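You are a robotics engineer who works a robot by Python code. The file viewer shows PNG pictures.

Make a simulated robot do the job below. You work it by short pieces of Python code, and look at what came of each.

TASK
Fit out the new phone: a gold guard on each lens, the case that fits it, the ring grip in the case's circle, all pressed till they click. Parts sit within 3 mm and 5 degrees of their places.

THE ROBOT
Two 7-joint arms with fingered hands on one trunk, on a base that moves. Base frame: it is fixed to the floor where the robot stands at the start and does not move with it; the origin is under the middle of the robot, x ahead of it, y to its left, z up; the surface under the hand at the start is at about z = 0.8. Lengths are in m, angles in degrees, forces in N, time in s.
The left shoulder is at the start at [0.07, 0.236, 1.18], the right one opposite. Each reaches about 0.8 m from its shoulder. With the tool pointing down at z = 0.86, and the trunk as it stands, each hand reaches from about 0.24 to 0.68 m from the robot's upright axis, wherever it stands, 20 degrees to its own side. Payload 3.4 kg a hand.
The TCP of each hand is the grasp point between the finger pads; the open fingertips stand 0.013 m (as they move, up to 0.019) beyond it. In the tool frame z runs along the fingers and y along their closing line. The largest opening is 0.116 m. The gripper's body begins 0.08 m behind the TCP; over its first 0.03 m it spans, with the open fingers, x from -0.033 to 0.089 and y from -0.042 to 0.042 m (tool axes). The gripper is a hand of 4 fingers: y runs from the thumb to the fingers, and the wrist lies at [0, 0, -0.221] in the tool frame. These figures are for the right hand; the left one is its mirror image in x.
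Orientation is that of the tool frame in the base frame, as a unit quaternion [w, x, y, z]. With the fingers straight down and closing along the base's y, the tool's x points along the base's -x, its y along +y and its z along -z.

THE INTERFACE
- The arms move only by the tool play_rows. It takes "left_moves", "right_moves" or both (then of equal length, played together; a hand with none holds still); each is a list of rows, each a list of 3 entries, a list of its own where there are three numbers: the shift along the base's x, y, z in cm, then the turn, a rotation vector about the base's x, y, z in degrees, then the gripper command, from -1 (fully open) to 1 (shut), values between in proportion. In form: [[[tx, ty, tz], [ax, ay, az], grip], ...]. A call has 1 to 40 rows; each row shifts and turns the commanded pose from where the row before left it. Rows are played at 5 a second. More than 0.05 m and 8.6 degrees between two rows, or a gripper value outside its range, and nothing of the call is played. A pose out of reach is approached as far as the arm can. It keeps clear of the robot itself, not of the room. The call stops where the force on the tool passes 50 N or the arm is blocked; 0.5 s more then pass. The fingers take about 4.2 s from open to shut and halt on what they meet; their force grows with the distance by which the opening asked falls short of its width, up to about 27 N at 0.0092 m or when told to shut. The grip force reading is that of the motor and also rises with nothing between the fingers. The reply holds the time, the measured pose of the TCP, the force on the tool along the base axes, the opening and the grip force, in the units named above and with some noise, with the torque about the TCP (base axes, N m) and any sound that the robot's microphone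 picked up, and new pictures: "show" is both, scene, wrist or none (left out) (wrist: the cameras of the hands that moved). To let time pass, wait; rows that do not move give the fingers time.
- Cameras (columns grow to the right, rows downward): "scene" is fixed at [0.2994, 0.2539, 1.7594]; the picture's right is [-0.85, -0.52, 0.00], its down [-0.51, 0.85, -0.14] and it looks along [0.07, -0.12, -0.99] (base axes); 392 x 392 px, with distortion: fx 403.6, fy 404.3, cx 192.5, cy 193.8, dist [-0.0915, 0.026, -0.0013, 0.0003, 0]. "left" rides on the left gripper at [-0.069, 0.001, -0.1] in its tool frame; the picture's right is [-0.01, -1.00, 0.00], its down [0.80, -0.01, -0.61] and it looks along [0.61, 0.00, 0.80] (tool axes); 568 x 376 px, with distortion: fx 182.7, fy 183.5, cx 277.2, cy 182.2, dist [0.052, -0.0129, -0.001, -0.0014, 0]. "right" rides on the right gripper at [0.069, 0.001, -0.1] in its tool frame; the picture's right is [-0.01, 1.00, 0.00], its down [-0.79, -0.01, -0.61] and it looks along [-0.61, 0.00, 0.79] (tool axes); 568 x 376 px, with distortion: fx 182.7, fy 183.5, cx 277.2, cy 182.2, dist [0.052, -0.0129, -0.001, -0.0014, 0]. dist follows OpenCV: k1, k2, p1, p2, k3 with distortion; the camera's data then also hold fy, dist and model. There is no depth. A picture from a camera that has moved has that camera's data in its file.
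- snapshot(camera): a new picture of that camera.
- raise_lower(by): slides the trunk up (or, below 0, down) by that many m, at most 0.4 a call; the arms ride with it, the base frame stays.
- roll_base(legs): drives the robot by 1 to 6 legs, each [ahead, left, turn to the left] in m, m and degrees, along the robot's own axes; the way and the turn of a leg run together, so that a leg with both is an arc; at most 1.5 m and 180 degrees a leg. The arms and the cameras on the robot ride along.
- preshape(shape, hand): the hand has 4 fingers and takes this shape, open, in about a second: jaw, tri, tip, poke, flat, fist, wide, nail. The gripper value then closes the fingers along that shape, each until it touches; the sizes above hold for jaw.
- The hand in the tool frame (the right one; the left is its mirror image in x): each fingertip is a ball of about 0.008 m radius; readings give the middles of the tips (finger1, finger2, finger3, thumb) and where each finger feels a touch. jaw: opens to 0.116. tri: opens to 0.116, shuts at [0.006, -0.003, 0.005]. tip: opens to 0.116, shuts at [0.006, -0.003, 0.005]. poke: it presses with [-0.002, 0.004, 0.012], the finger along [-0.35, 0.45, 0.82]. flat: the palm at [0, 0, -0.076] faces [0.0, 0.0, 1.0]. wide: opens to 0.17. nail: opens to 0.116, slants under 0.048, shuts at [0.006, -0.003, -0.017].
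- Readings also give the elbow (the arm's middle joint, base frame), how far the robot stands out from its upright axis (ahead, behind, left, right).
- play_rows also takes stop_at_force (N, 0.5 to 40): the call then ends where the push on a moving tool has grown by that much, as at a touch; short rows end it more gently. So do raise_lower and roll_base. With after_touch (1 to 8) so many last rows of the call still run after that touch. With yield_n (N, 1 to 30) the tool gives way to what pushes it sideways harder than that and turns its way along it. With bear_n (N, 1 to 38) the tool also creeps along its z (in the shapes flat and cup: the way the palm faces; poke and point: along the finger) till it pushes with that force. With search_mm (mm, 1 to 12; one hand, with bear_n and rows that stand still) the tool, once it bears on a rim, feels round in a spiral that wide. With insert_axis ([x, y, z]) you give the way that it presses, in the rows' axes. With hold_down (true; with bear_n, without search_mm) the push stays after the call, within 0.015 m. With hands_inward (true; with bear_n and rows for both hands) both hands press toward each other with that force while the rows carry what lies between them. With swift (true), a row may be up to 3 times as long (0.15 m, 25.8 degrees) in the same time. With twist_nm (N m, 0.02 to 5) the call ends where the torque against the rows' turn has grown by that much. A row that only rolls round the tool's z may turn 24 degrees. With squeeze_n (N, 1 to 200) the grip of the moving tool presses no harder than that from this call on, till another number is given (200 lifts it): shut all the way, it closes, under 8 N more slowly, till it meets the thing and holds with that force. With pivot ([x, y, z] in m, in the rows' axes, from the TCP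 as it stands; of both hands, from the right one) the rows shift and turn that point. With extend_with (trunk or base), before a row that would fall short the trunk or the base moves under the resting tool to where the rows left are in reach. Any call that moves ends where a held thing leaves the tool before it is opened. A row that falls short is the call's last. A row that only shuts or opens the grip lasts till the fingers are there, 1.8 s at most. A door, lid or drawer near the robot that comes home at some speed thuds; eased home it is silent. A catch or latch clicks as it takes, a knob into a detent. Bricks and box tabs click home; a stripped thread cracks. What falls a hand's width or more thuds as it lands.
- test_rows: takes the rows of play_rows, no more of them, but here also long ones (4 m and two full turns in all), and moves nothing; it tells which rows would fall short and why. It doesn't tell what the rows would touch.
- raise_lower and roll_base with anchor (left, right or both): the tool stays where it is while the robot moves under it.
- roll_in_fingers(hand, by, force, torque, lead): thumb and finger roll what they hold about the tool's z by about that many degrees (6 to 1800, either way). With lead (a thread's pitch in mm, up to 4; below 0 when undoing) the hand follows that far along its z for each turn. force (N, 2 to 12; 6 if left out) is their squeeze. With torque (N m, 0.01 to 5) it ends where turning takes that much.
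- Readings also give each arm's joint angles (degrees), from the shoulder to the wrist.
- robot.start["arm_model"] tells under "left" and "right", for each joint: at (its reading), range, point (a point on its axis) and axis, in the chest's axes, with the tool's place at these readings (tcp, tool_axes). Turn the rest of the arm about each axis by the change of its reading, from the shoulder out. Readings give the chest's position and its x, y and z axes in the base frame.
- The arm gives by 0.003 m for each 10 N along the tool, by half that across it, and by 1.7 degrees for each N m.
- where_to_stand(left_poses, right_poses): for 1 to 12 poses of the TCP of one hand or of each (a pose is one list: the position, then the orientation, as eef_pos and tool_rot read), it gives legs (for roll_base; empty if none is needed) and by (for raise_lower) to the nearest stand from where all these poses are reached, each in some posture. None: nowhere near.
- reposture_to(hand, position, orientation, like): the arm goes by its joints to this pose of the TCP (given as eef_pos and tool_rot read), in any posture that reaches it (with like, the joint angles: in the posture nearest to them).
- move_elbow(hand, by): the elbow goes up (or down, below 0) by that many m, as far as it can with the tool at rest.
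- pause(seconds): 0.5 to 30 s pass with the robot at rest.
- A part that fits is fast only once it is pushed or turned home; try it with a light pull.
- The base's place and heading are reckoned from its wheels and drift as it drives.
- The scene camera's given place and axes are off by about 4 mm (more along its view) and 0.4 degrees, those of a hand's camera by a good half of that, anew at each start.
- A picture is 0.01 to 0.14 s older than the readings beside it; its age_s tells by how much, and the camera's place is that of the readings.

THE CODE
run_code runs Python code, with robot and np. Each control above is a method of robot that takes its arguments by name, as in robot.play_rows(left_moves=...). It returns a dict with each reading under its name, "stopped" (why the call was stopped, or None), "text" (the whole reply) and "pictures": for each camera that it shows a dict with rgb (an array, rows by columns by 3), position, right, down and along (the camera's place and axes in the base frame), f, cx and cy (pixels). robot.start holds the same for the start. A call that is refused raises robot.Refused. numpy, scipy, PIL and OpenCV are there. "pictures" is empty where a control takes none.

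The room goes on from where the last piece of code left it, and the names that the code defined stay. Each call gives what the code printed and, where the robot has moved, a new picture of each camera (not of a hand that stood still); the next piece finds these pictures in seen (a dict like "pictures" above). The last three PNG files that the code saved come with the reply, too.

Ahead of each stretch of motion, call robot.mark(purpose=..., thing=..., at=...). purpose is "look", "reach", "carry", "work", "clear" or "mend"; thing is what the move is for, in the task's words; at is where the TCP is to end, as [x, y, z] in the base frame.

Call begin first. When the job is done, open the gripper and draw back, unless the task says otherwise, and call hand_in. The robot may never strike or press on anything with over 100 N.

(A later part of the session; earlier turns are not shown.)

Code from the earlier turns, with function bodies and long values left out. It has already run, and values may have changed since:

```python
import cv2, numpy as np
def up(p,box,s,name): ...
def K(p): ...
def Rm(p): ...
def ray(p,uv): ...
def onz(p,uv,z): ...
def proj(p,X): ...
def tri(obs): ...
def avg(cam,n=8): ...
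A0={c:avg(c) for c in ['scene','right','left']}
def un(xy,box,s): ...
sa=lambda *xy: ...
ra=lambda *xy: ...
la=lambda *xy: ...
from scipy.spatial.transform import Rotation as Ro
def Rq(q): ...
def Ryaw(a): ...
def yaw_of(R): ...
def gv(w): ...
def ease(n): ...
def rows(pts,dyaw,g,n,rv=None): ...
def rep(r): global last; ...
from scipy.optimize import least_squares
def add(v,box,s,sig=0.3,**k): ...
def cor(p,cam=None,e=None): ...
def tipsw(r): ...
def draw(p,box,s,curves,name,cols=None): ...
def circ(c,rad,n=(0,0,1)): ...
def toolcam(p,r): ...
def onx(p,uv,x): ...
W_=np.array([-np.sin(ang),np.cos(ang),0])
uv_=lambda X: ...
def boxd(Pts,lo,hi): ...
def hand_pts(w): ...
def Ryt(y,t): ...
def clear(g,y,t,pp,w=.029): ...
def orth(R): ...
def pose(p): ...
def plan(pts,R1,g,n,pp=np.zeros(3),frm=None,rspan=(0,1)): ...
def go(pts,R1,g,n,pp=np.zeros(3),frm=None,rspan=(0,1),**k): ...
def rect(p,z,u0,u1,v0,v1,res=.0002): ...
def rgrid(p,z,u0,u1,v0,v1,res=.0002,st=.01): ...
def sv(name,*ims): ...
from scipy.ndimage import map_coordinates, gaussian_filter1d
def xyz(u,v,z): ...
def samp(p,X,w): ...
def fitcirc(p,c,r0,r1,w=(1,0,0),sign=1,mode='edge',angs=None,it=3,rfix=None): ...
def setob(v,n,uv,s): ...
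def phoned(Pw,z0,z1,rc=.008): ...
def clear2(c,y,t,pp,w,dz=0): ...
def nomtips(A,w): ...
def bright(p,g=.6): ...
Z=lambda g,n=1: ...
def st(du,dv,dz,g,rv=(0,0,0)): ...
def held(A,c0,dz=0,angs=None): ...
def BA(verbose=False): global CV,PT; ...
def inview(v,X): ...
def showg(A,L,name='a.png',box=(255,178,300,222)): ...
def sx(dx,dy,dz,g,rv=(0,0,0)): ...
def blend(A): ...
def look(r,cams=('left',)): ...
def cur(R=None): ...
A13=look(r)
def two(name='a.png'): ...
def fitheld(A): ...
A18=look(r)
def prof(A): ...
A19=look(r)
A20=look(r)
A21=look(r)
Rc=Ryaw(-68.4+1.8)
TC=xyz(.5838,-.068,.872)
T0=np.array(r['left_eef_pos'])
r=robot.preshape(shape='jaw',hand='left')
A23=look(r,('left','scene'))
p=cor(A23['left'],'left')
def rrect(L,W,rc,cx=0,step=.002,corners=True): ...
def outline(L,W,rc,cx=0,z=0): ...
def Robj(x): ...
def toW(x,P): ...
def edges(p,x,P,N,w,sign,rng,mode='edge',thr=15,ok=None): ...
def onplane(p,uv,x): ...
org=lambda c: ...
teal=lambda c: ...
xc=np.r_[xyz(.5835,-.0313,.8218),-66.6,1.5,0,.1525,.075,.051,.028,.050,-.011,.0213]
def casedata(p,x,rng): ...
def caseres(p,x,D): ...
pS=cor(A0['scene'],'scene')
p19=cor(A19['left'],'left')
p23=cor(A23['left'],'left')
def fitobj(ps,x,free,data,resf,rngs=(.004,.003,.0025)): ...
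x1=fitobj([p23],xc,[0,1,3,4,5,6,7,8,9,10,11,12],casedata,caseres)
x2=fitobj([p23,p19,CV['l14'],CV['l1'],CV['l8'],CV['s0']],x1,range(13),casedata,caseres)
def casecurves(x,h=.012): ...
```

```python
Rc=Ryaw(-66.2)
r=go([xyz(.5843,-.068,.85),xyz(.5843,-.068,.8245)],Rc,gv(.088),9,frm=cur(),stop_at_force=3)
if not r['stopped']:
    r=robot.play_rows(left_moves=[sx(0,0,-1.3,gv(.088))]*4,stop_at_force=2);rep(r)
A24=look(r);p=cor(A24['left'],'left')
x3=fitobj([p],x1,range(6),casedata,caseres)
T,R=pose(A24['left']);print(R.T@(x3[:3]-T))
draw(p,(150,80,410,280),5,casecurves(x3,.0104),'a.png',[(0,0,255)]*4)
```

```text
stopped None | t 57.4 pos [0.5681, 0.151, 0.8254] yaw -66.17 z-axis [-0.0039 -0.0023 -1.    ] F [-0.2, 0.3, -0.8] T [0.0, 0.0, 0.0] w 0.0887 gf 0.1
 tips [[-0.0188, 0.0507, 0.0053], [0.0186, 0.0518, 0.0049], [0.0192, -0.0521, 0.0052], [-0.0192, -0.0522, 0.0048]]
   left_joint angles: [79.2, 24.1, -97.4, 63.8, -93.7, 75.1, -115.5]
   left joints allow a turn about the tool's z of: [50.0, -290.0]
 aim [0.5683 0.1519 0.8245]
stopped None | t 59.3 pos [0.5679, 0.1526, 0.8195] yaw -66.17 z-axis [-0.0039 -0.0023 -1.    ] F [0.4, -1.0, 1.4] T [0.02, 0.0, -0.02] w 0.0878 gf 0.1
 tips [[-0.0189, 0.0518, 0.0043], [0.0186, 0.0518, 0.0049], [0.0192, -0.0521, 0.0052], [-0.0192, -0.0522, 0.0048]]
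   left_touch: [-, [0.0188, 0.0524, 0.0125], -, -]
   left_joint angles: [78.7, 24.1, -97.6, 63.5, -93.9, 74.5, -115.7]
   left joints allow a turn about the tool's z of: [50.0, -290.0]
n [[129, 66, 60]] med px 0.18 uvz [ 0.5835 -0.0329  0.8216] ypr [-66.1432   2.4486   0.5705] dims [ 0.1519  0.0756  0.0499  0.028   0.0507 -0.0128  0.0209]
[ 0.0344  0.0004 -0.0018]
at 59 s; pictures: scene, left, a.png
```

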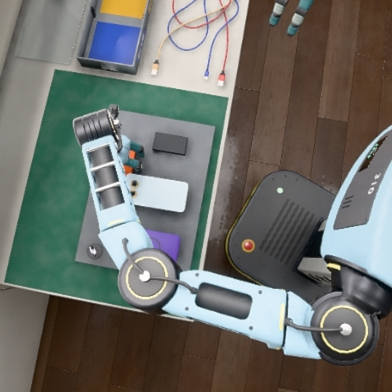

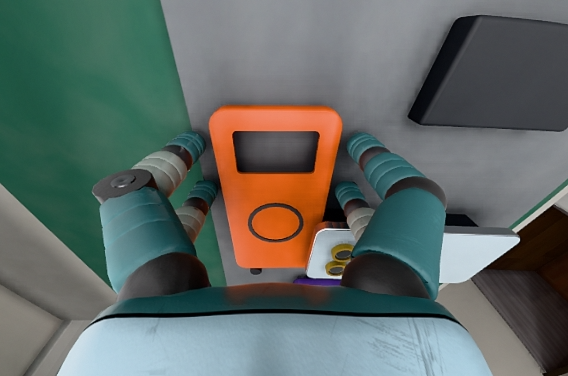

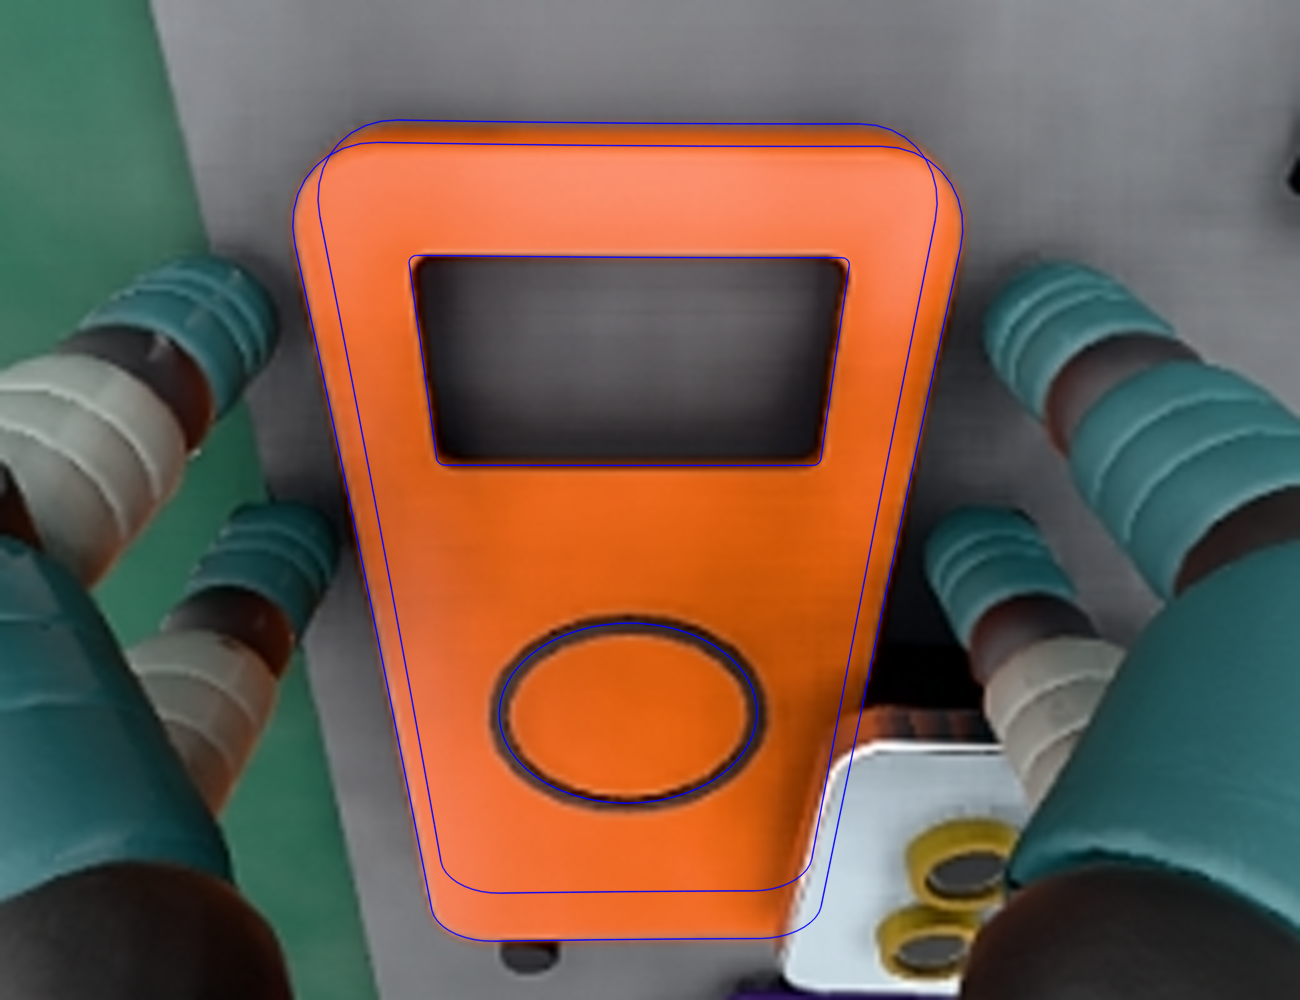

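```python
r=robot.play_rows(left_moves=[sx(0,0,1.3,1)]+Z(1,2),squeeze_n=20);rep(r)
A25=look(r);p=cor(A25['left'],'left')
x4=fitobj([p],x3,range(6),casedata,caseres)
T,R=pose(A25['left']);print(R.T@(x4[:3]-T))
draw(p,(150,80,410,280),5,casecurves(x4,.0104),'a.png',[(0,0,255)]*4)
```

```text
stopped None | t 60.6 pos [0.5691, 0.1531, 0.8213] yaw -66.17 z-axis [-0.0039 -0.0023 -1.    ] F [-0.1, 0.6, -0.1] T [0.01, 0.01, 0.03] w 0.0695 gf 20.0
 tips [[-0.0184, 0.0436, 0.0037], [0.0183, 0.0443, 0.0045], [0.0191, -0.042, 0.0046], [-0.019, -0.0428, 0.0058]]
   left_mean force: [-0.06, -0.11, 0.1]
   left_touch: [[-0.0186, 0.039, 0.0058], [0.019, 0.0387, 0.0053], [0.0187, -0.0374, 0.0032], [-0.0189, -0.0371, 0.0049]]
   left_joint angles: [78.8, 24.1, -97.5, 63.4, -93.8, 74.7, -115.7]
   left joints allow a turn about the tool's z of: [50.0, -290.0]
n [[100, 66, 60]] med px 0.11 uvz [ 0.5853 -0.033   0.822 ] ypr [-66.6412   2.4004   0.3165] dims [ 0.1519  0.0756  0.0499  0.028   0.0507 -0.0128  0.0209]
[ 0.0339  0.0013 -0.0007]
at 61 s; pictures: scene, left, a.png
```

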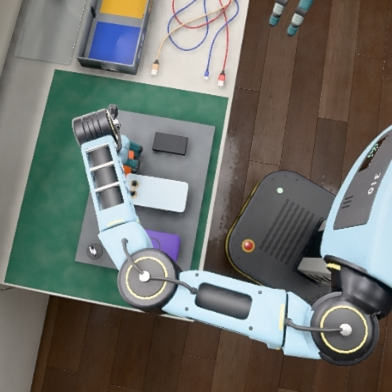

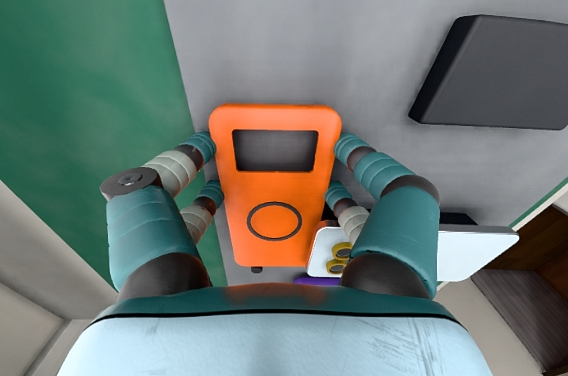

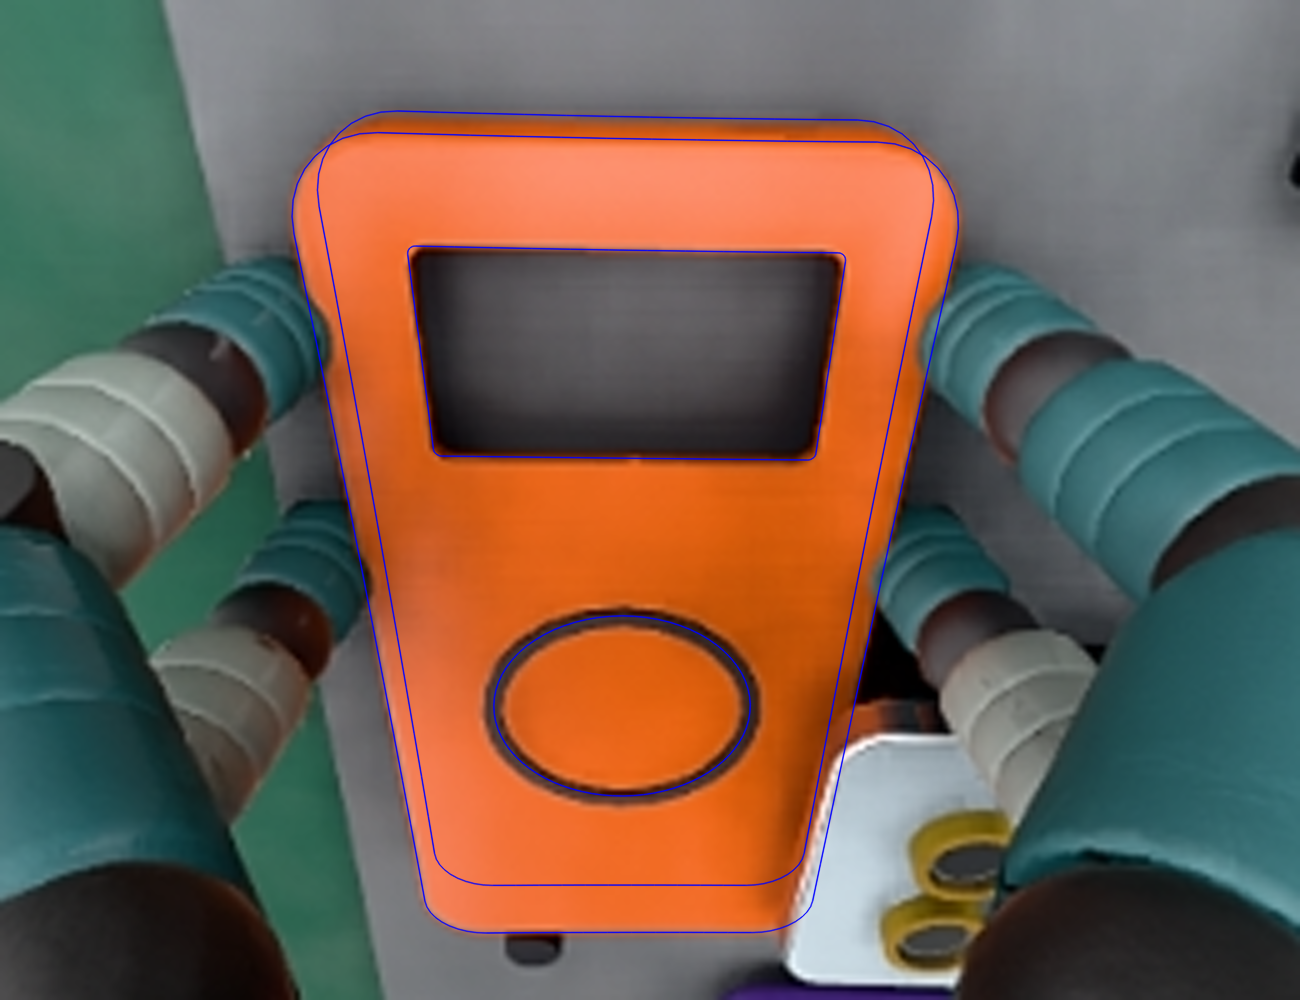

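```python
robot.mark(purpose='carry',thing='orange case',at=list(xyz(.513,.001,.839)))
r=robot.play_rows(left_moves=[st(2,0,1,1),st(4,0,.6,1),st(5,0,.4,1),st(3,0,2,1),st(1,0,5,1)]+[st(0,0,5,1)]*2,stop_at_force=4);rep(r)
A26=look(r);p=cor(A26['left'],'left');T,R=pose(A26['left'])
def rel(x,A): T,R=pose(A['left']);return R.T@(x[:3]-T),R.T@Robj(x)
def unrel(x,ct,A):
    T,R=pose(A['left']);y=x.copy();y[:3]=T+R@ct[0];y[3:6]=Ro.from_matrix(R@ct[1]).as_euler('ZYX',degrees=True);return y
x5=fitobj([p],unrel(x4,rel(x4,A25),A26),range(6),casedata,caseres);CREL=rel(x5,A26);print(CREL[0])
wht=lambda c:(c.min(1)>110)&(c[:,2]>=c[:,0])
def phonedata(p,x,rng):
    P,N=rrect(x[6],x[7],.010);m,uv=edges(p,x,P,N,(0,.5,.5),-1,rng,ok=lambda a,b:wht(a)&~teal(a)&~teal(b)&(a[:,2]-b[:,2]>30))
    return [('o',N[m],uv[m])]
xp=np.r_[xyz(.4788,.001,.8375),21.1,0,0,.1473,.0705]
pv=[cor(A['left'],'left') for A in(A18,A19,A20,A21,A23,A24,A26)]
xp=fitobj(pv,xp,[0,1,2,3,6,7],phonedata,caseres)
for q in pv+[cor(A23['scene'],'scene'),pS]: fitobj([q],xp,[0,1,3],phonedata,caseres)
draw(p,(150,80,540,300),3,casecurves(x5,.0104)+[toW(xp,outline(xp[6],xp[7],.009))],'a.png',[(0,0,255)]*5)
```

```text
stopped None | t 62.5 pos [0.5823, 0.1569, 0.8407] yaw -66.17 z-axis [ 0.0022  0.0034 -1.    ] F [-0.1, 0.7, -0.8] T [-0.01, 0.01, 0.01] w 0.0684 gf 20.3
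 tips [[-0.0184, 0.0436, 0.0037], [0.0183, 0.0443, 0.0045], [0.0193, -0.0408, 0.005], [-0.0189, -0.0421, 0.0046]]
   left_touch: [[-0.019, 0.0395, 0.0046], [0.0186, 0.0387, 0.005], [0.0189, -0.0377, 0.0037], [-0.0191, -0.0368, 0.004]]
   left_joint angles: [80.5, 23.2, -96.6, 60.7, -92.9, 76.6, -117.9]
   left joints allow a turn about the tool's z of: [50.0, -290.0]
n [[76, 66, 60]] med px 0.11 uvz [ 0.5993 -0.0341  0.8414] ypr [-66.6586   2.1372   0.5414] dims [ 0.1519  0.0756  0.0499  0.028   0.0507 -0.0128  0.0209]
[ 0.0339  0.0017 -0.0006]
n [[112], [110], [111], [109], [79], [96], [94]] med px 0.22 uvz [0.4794 0.0009 0.837 ] ypr [21.1901  0.      0.    ] dims [0.1484 0.0708]
n [[113]] med px 0.11 uvz [0.4795 0.001  0.837 ] ypr [21.0589  0.      0.    ] dims [0.1484 0.0708]
n [[109]] med px 0.11 uvz [0.4788 0.0011 0.837 ] ypr [20.9649  0.      0.    ] dims [0.1484 0.0708]
n [[110]] med px 0.11 uvz [0.4802 0.0008 0.837 ] ypr [21.0383  0.      0.    ] dims [0.1484 0.0708]
n [[110]] med px 0.11 uvz [0.4812 0.001  0.837 ] ypr [21.402  0.     0.   ] dims [0.1484 0.0708]
n [[79]] med px 0.14 uvz [0.4793 0.0007 0.837 ] ypr [21.5474  0.      0.    ] dims [0.1484 0.0708]
n [[98]] med px 0.20 uvz [0.4796 0.001  0.837 ] ypr [21.669  0.     0.   ] dims [0.1484 0.0708]
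n [[94]] med px 0.38 uvz [0.479  0.0011 0.837 ] ypr [21.9323  0.      0.    ] dims [0.1484 0.0708]
n [[151]] med px 0.10 uvz [0.4809 0.001  0.837 ] ypr [22.0318  0.      0.    ] dims [0.1484 0.0708]
n [[147]] med px 0.10 uvz [0.4809 0.     0.837 ] ypr [21.134  0.     0.   ] dims [0.1484 0.0708]
at 63 s; pictures: scene, left, a.png
```

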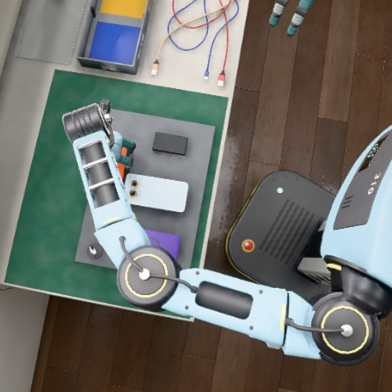

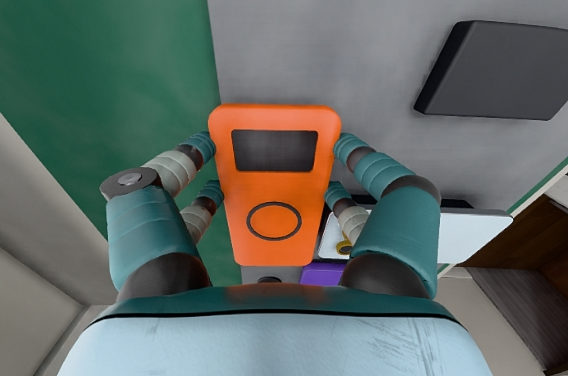

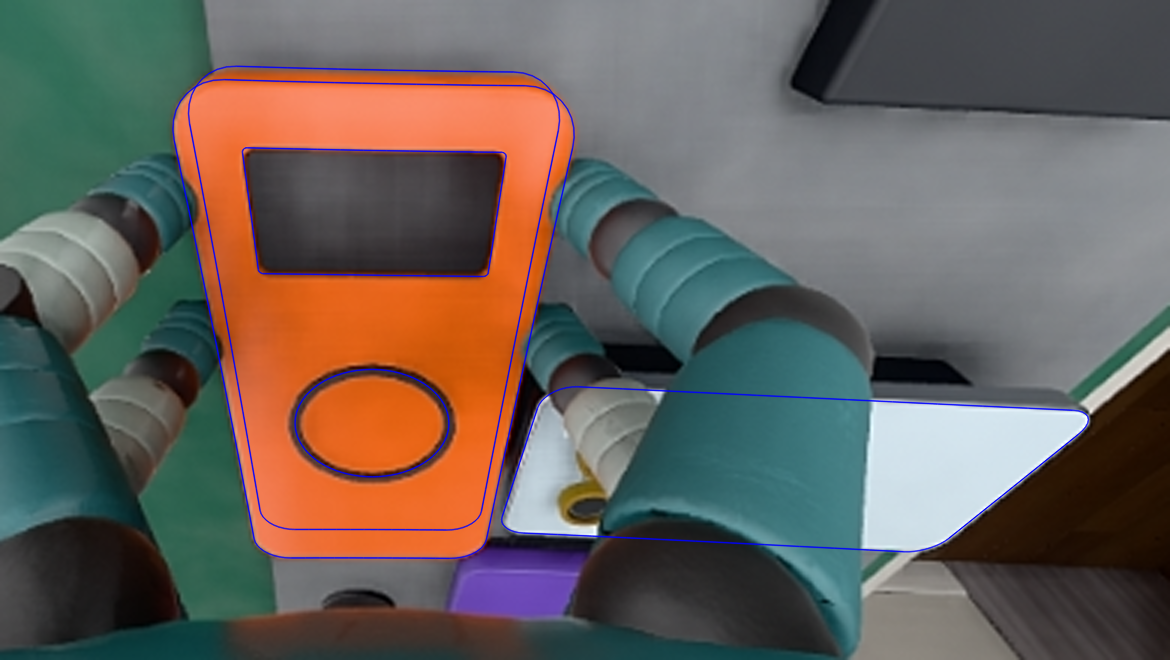

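```python
def Rtool(y,pi=0,ro=0): return Ro.from_euler('ZYX',[y,pi,ro],degrees=True).as_matrix()@CREL[1].T
Rp=Rtool(21.85,0.5,0)
r=go([xyz(.599,-.034,.864),xyz(.57,-.026,.878),xyz(.505,-.005,.876),xyz(.4795,.001,.860)],Rp,1,20,CREL[0],cur(),(.14,.97))
A27=look(r,('left','scene','right'));p=cor(A27['left'],'left')
x6=fitobj([p],unrel(x5,CREL,A27),range(6),casedata,caseres);print(rel(x6,A27)[0])
xp[3]=21.85
def phcurves(x): return [toW(x,outline(x[6],x[7],.009))]+[toW(x,circ([.0505,s*.0117,.0045],.0092)) for s in(1,-1)]
draw(p,(180,70,380,280),5,casecurves(x6,.0104)+phcurves(xp),'a.png',[(0,0,255)]*4+[(255,0,0)]*3)
up(A27['scene'],(100,150,210,235),10,'b.png');up(A27['right'],(420,65,550,185),8,'c.png')
```

```text
stopped None | t 67.5 pos [0.4762, 0.1904, 0.8602] yaw 22.14 z-axis [ 0.0204 -0.0001 -0.9998] F [-0.4, -0.6, -0.1] T [0.0, 0.0, 0.02] w 0.0684 gf 20.0
 tips [[-0.0184, 0.0436, 0.0037], [0.0183, 0.0443, 0.0045], [0.0193, -0.0408, 0.005], [-0.0189, -0.0421, 0.0046]]
   left_touch: [[-0.0186, 0.0389, 0.0041], [0.0187, 0.0392, 0.005], [0.0187, -0.0369, 0.0051], [-0.0186, -0.0378, 0.0039]]
   left_joint angles: [82.2, 46.9, -97.5, 100.6, -99.0, 77.3, -12.8]
   left joints allow a turn about the tool's z of: [160.0, -180.0]
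 aim [0.4775 0.1888 0.8603]
n [[111, 66, 60]] med px 0.19 uvz [0.4784 0.003  0.8599] ypr [21.6059  1.0926 -0.2241] dims [ 0.1519  0.0756  0.0499  0.028   0.0507 -0.0128  0.0209]
[ 0.034   0.0016 -0.0004]
at 68 s; pictures: scene, left, a.png, b.png, c.png
```

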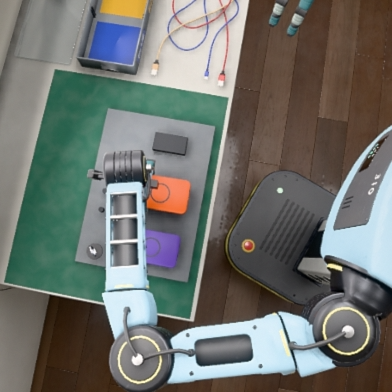

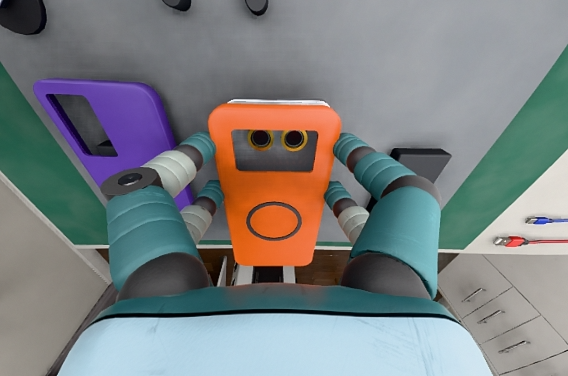

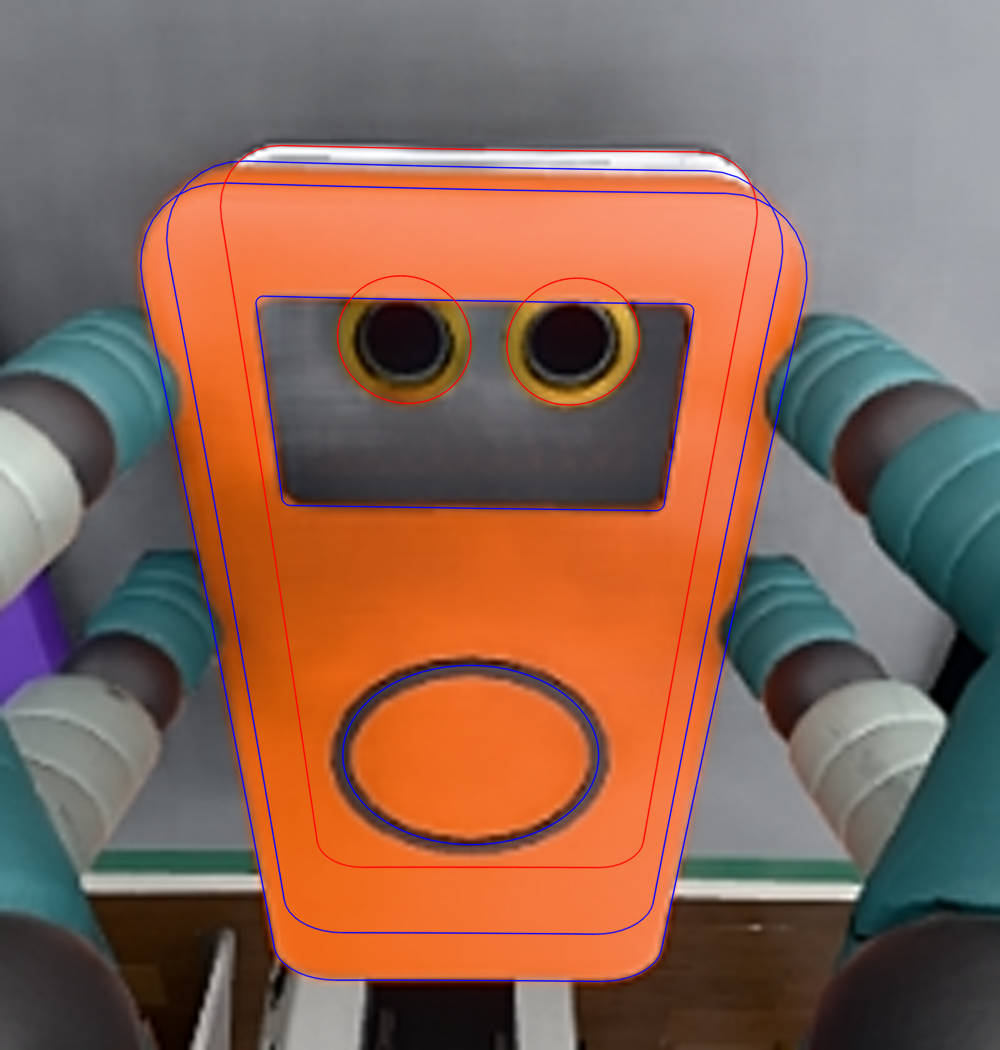

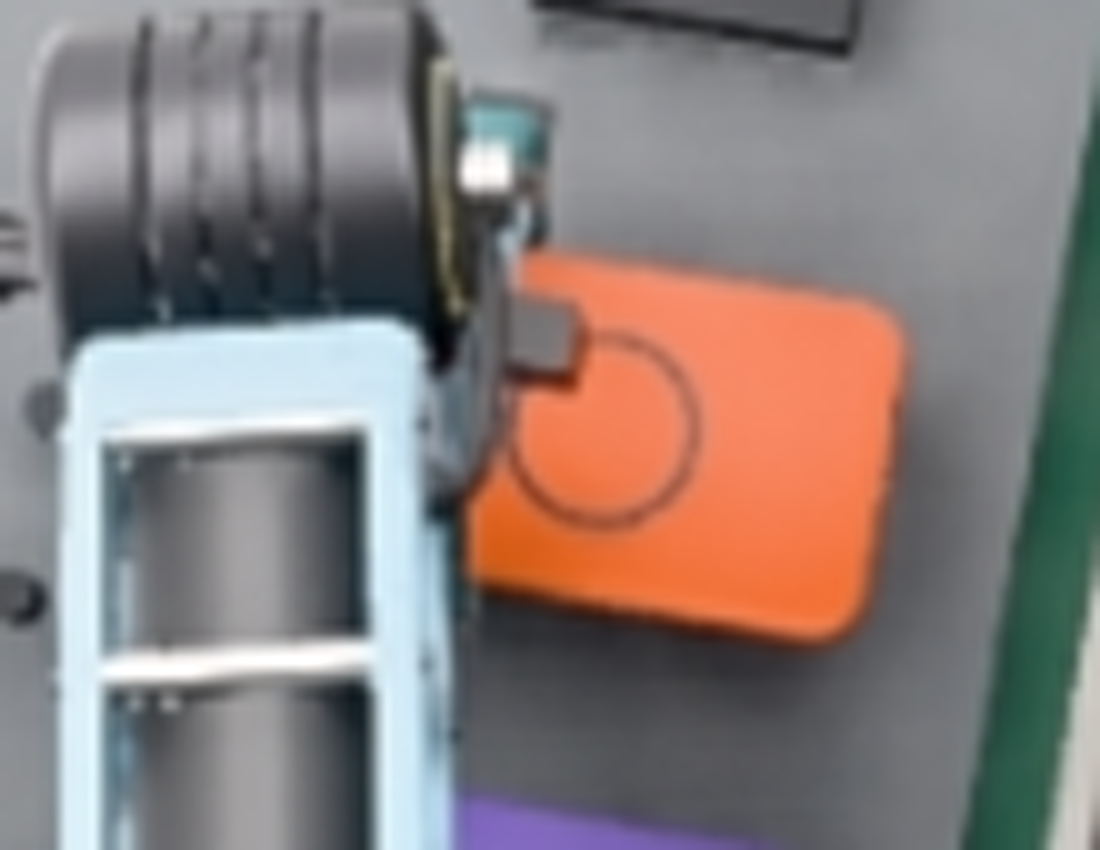

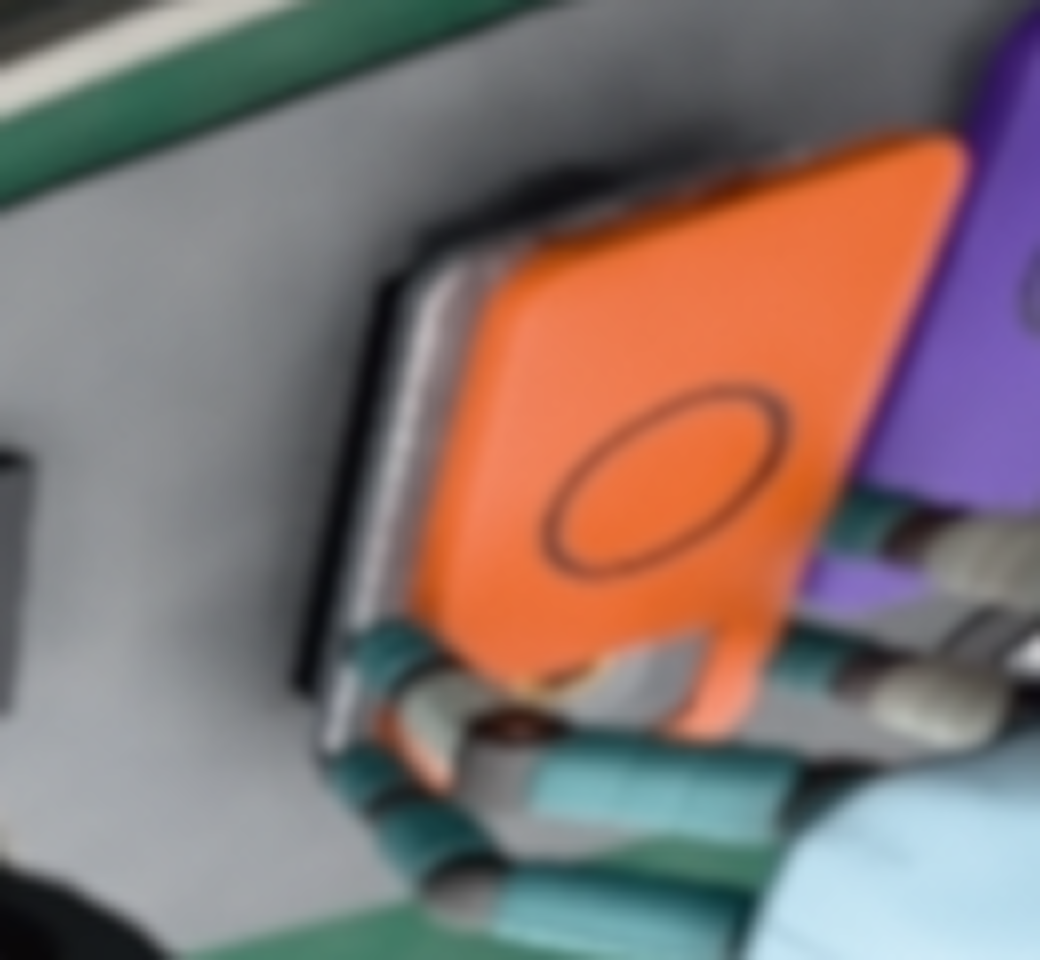

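```python
def guards(p,x,angs=range(60,300,5)):
    cs=[fitcirc(p,toW(x,np.array([.0505,s*.0117,.0033])),.004,.0063,w=(.3,.6,.1),angs=angs) for s in(1,-1)]
    d=cs[0][0]-cs[1][0];m=(cs[0][0]+cs[1][0])/2
    print('lens mid',uv_(m),'gap %.4f yaw %.2f'%(np.linalg.norm(d),np.degrees(np.arctan2(d[1],d[0]))-90),[(round(c[1],4),round(c[2],5)) for c in cs]);return m
m=guards(p,xp)
print('window centre',uv_(toW(x6,np.array([x6[8],0,0]))),'case end (bottom)',uv_(toW(x6,np.array([x6[6]/2,0,-.0104]))))
ys=np.linspace(-.025,.025,40);Pn=np.c_[ys*0+xp[6]/2,ys,ys*0];Nn=np.tile([1.,0,0],(40,1));mm,uv=edges(p,xp,Pn,Nn,(.3,.6,.1),-1,.002)
Q=onplane(p,uv[mm],xp);k=np.polyfit(Q[:,1],Q[:,0],1);print('phone end',uv_(toW(xp,np.array([k[1],0,0]))),'yaw',xp[3]-np.degrees(k[0]))
xx=fitobj([p],x6,[0,1,3,4,5,6,7,8,9,10,11,12],casedata,caseres)
xs=fitobj([cor(A27['scene'],'scene')],x6,[0,1,3],casedata,caseres)
sv('a.png',rgrid(p,.837,.50,.57,-.05,.05,.0001,.005),rgrid(p,.8487,.50,.57,-.05,.05,.0001,.005))
draw(cor(A27['scene'],'scene'),(130,160,210,225),12,casecurves(xs,.0104),'b.png',[(0,0,255)]*4)
p13=cor(A13['left'],'left');x13=fitobj([p13],xp,[0,1,2,3],phonedata,caseres);m13=guards(p13,x13,range(0,360,5));print((m13-x13[:3])@Robj(x13))
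```

```text
lens mid [0.53   0.0014 0.8403] gap 0.0232 yaw 22.93 [(np.float64(0.0053), np.float64(5e-05)), (np.float64(0.0056), np.float64(9e-05))]
window centre [0.5283 0.003  0.859 ] case end (bottom) [0.5541 0.003  0.8481]
phone end [0.5536 0.0013 0.837 ] yaw 21.907854762755758
n [[114, 66, 60]] med px 0.16 uvz [0.4788 0.003  0.8599] ypr [21.6074  1.0169 -0.2531] dims [ 0.1531  0.0756  0.0495  0.0277  0.051  -0.0133  0.0209]
n [[38, 45]] med px 0.06 uvz [0.4792 0.0032 0.8599] ypr [22.2559  1.0926 -0.2241] dims [ 0.1519  0.0756  0.0499  0.028   0.0507 -0.0128  0.0209]
n [[115]] med px 0.22 uvz [0.4788 0.0007 0.8368] ypr [21.256  0.     0.   ] dims [0.1484 0.0708]
lens mid [0.5294 0.0011 0.8401] gap 0.0235 yaw 21.31 [(np.float64(0.0053), np.float64(4e-05)), (np.float64(0.0054), np.float64(6e-05))]
[0.0506 0.0007 0.0033]
at 68 s; pictures: a.png, b.png
```

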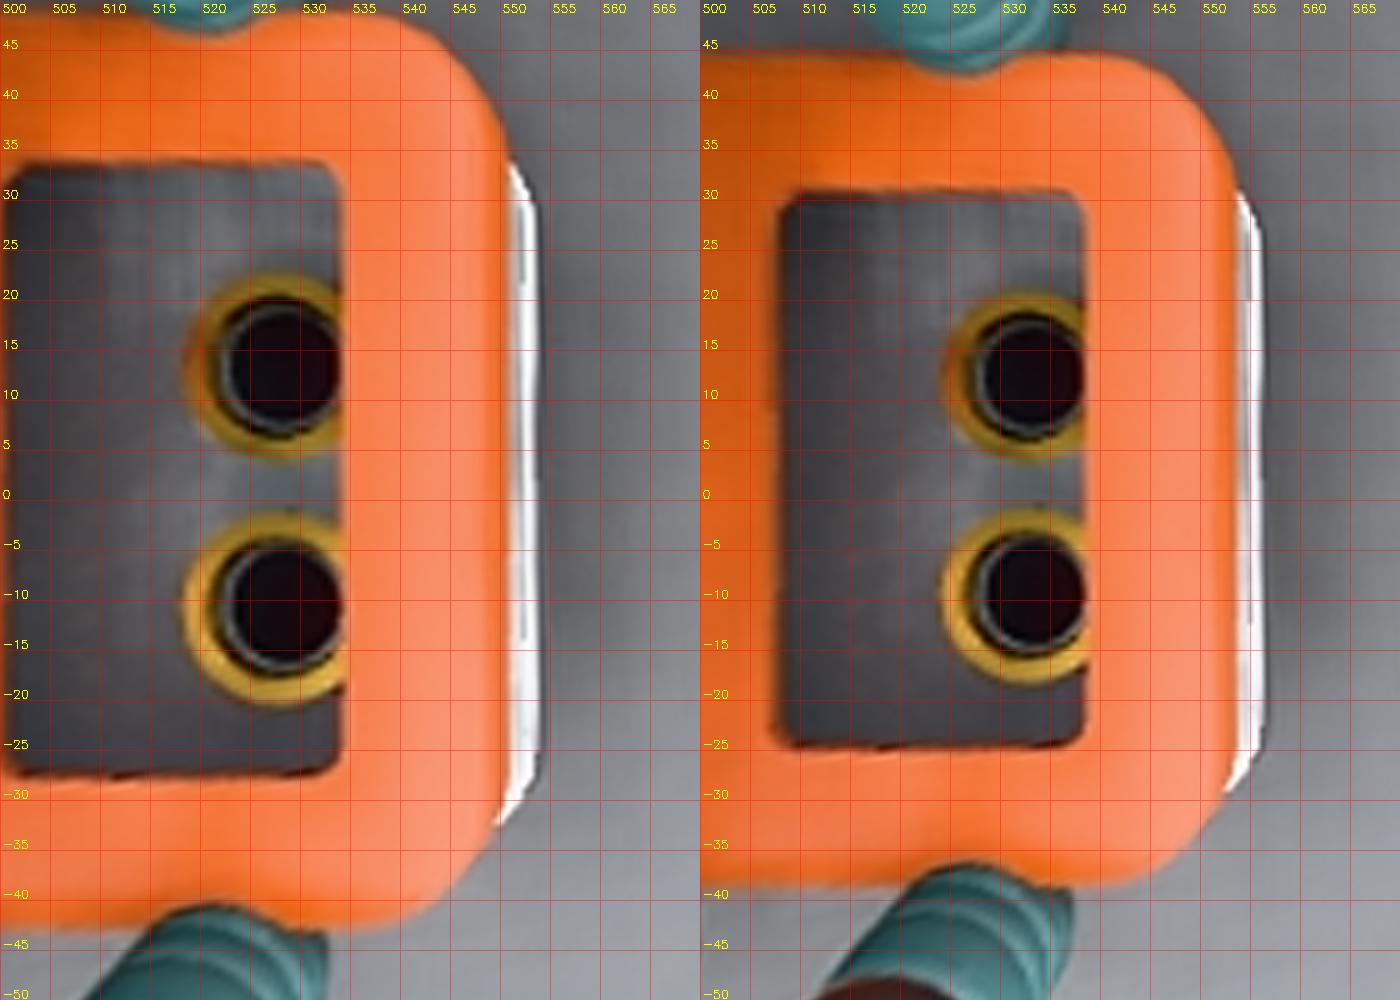

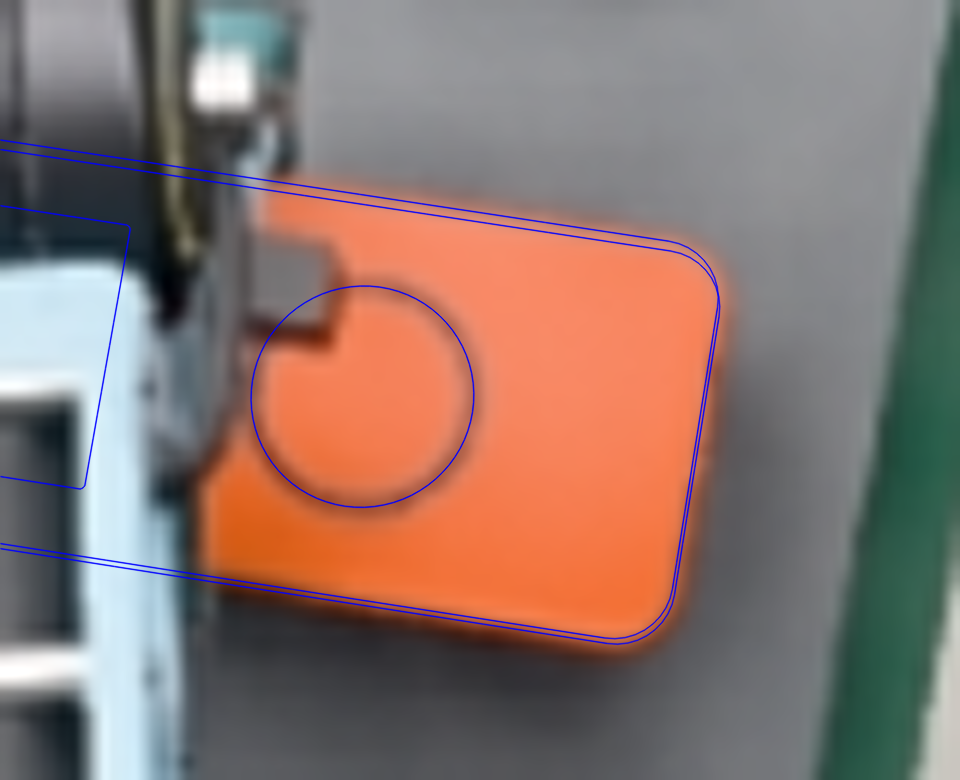

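```python
r=robot.play_rows(left_moves=[st(.6,-.7,-2.5,1,(0,0,.07)),st(.6,-.7,-3,1,(0,0,.08)),st(.2,-.25,-2.5,1),st(0,0,-1.5,1)],stop_at_force=2);rep(r)
def chk(r,x):
    A=look(r,('left','scene'));p=cor(A['left'],'left')
    x=fitobj([p],unrel(x,CREL,A),range(6),casedata,caseres);print('in hand',rel(x,A)[0])
    m=guards(p,xp,range(0,360,5));wc=toW(x,np.array([x[8],0,0]));print('window centre',uv_(wc),'diff mm',1e3*uv_(m-wc))
    fitobj([cor(A['scene'],'scene')],x,[0,1,3],casedata,caseres)
    draw(bright(p,.8),(195,85,360,190),8,casecurves(x,.0104)+phcurves(xp),'a.png',[(0,0,255)]*4+[(255,0,0)]*3)
    return A,x
A28,x7=chk(r,x6)
```

```text
stopped None | t 68.7 pos [0.4789, 0.189, 0.8518] yaw 22.62 z-axis [ 0.0271  0.0075 -0.9996] F [-0.5, 0.8, -1.0] T [-0.01, 0.0, -0.02] w 0.0684 gf 19.9
 tips [[-0.0184, 0.0436, 0.0037], [0.0183, 0.0443, 0.0045], [0.0193, -0.0408, 0.005], [-0.0189, -0.0421, 0.0046]]
   left_touch: [[-0.0191, 0.039, 0.0051], [0.0191, 0.0387, 0.0046], [0.0188, -0.0367, 0.0035], [-0.0196, -0.0364, 0.0046]]
   left_joint angles: [81.3, 45.9, -98.0, 99.5, -100.2, 76.4, -12.1]
   left joints allow a turn about the tool's z of: [160.0, -180.0]
n [[109, 66, 60]] med px 0.13 uvz [0.4806 0.0005 0.8514] ypr [22.1628  0.591  -0.0753] dims [ 0.1519  0.0756  0.0499  0.028   0.0507 -0.0128  0.0209]
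in hand [ 0.034   0.0016 -0.0005]
lens mid [0.5295 0.0014 0.8403] gap 0.0234 yaw 21.88 [(np.float64(0.0054), np.float64(5e-05)), (np.float64(0.0054), np.float64(7e-05))]
window centre [0.5305 0.001  0.8508] diff mm [ -0.9662   0.4397 -10.5743]
n [[38, 43]] med px 0.06 uvz [0.4812 0.0007 0.8514] ypr [22.7532  0.591  -0.0753] dims [ 0.1519  0.0756  0.0499  0.028   0.0507 -0.0128  0.0209]
at 69 s; pictures: scene, left, a.png
```

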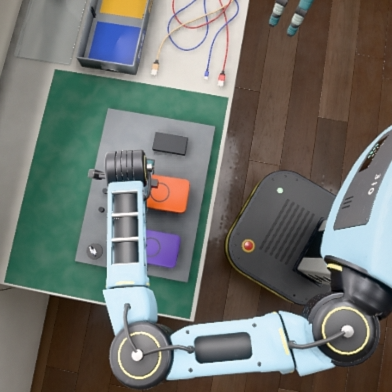

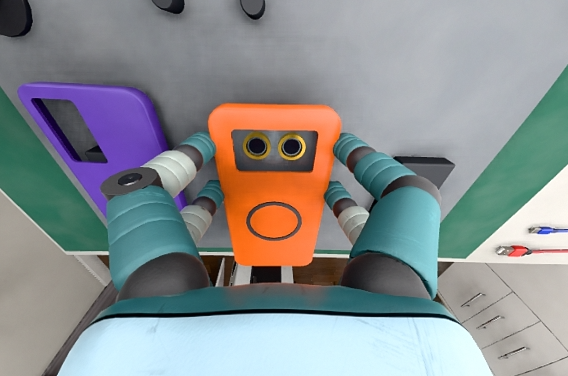

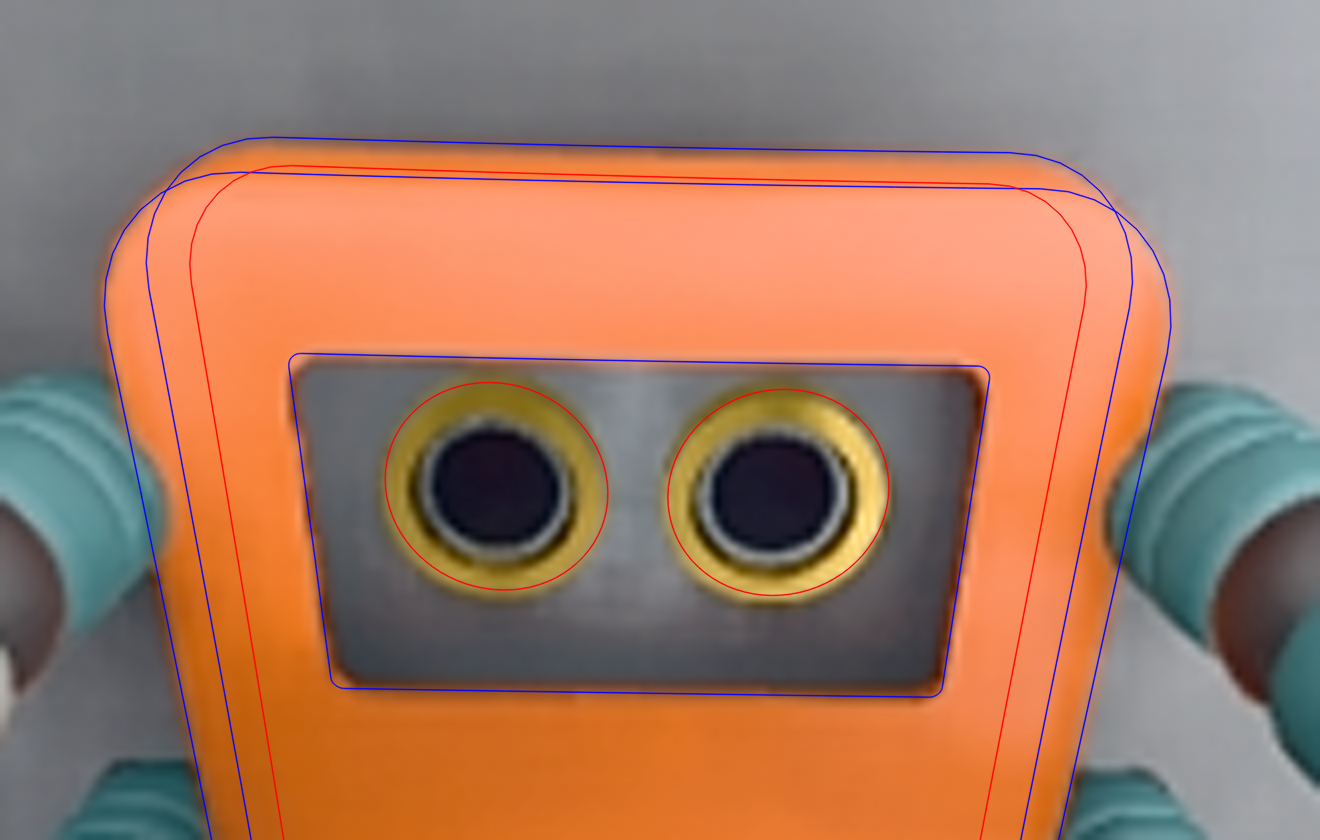

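```python
r=robot.play_rows(left_moves=[st(-.4,.3,-.8,1,(0,0,-.25)),st(-.3,.2,-.9,1,(0,0,-.15))]+[st(0,0,-1.2,1)]*4,stop_at_force=2.5);rep(r)
A29,x8=chk(r,x7)
```

```text
stopped None | t 70.4 pos [0.4782, 0.1897, 0.844] yaw 22.03 z-axis [ 0.0275  0.0054 -0.9996] F [0.8, 0.7, -0.7] T [0.0, 0.01, 0.02] w 0.0684 gf 20.3
 tips [[-0.0184, 0.0436, 0.0037], [0.0183, 0.0443, 0.0045], [0.0193, -0.0408, 0.005], [-0.0189, -0.0421, 0.0046]]
   left_touch: [[-0.0187, 0.0392, 0.0052], [0.0185, 0.0389, 0.005], [0.0191, -0.0374, 0.0036], [-0.0187, -0.0371, 0.0043]]
   left_joint angles: [80.6, 45.9, -98.3, 99.4, -100.8, 75.6, -12.5]
   left joints allow a turn about the tool's z of: [160.0, -180.0]
n [[112, 66, 60]] med px 0.17 uvz [0.4798 0.0012 0.8439] ypr [21.6788  0.4469  0.4073] dims [ 0.1519  0.0756  0.0499  0.028   0.0507 -0.0128  0.0209]
in hand [ 0.0339  0.0015 -0.0006]
lens mid [0.5294 0.0012 0.8403] gap 0.0232 yaw 21.81 [(np.float64(0.0054), np.float64(5e-05)), (np.float64(0.0054), np.float64(4e-05))]
window centre [0.5297 0.0013 0.8435] diff mm [-0.335  -0.1247 -3.2279]
n [[37, 43]] med px 0.06 uvz [0.4804 0.0014 0.8439] ypr [22.341   0.4469  0.4073] dims [ 0.1519  0.0756  0.0499  0.028   0.0507 -0.0128  0.0209]
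at 70 s; pictures: scene, left, a.png
```

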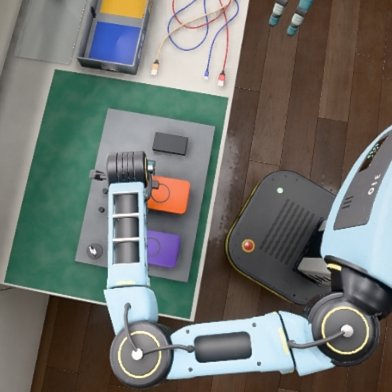

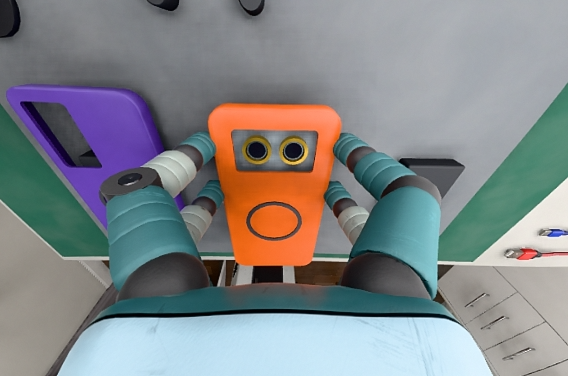

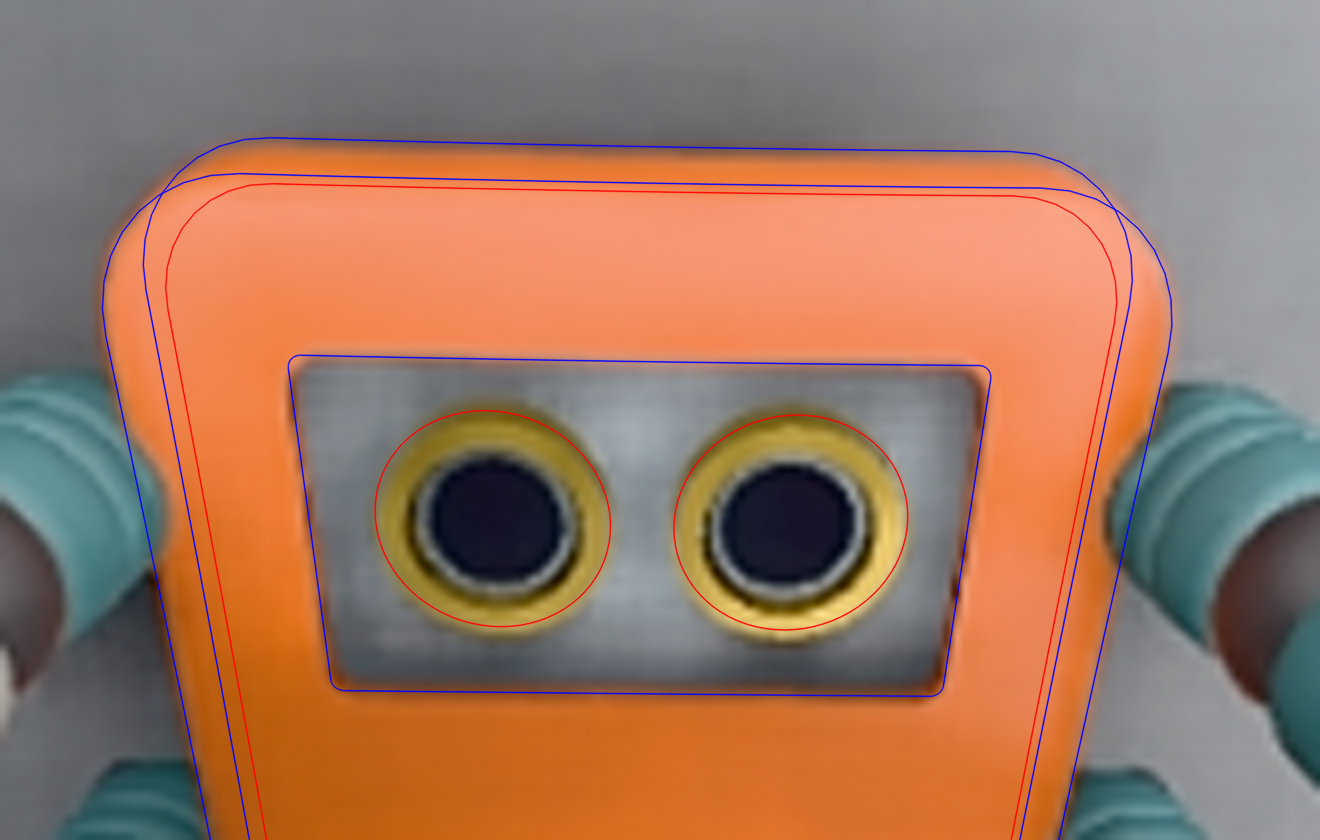

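```python
robot.mark(purpose='work',thing='orange case',at=list(np.array(r['left_eef_pos'])-[0,0,.005]))
r=robot.play_rows(left_moves=[st(0,0,-1.2,1,-.25*W_)]*2+[st(0,0,-1.1,1)]*7,stop_at_force=14);rep(r)
A30,x9=chk(r,x8)
```

```text
stopped None | t 72.4 pos [0.4775, 0.1898, 0.8392] yaw 22.14 z-axis [ 0.0393  0.0077 -0.9992] F [-1.2, 1.1, 12.1] T [0.06, 0.03, -0.01] w 0.0685 gf 19.9
 tips [[-0.0184, 0.0436, 0.0037], [0.0183, 0.0443, 0.0045], [0.0193, -0.0408, 0.005], [-0.0189, -0.0421, 0.0046]]
   left_touch: [[-0.0187, 0.0385, 0.0033], [0.0187, 0.0405, 0.0043], [0.0191, -0.0365, 0.0045], [-0.0188, -0.0375, 0.0045]]
   left_joint angles: [80.0, 45.7, -98.5, 99.0, -101.7, 74.7, -12.4]
   left joints allow a turn about the tool's z of: [160.0, -190.0]
   heard: snap
n [[113, 66, 60]] med px 0.20 uvz [0.4795 0.0017 0.8395] ypr [21.6598 -0.0047 -0.0762] dims [ 0.1519  0.0756  0.0499  0.028   0.0507 -0.0128  0.0209]
in hand [ 0.034   0.0017 -0.0015]
lens mid [0.5291 0.0018 0.8403] gap 0.0232 yaw 21.77 [(np.float64(0.0054), np.float64(5e-05)), (np.float64(0.0053), np.float64(5e-05))]
window centre [0.5295 0.0018 0.8395] diff mm [-0.396   0.038   0.7559]
n [[56, 42]] med px 0.09 uvz [0.4799 0.0011 0.8395] ypr [22.3172 -0.0047 -0.0762] dims [ 0.1519  0.0756  0.0499  0.028   0.0507 -0.0128  0.0209]
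at 72 s; pictures: scene, left, a.png
```

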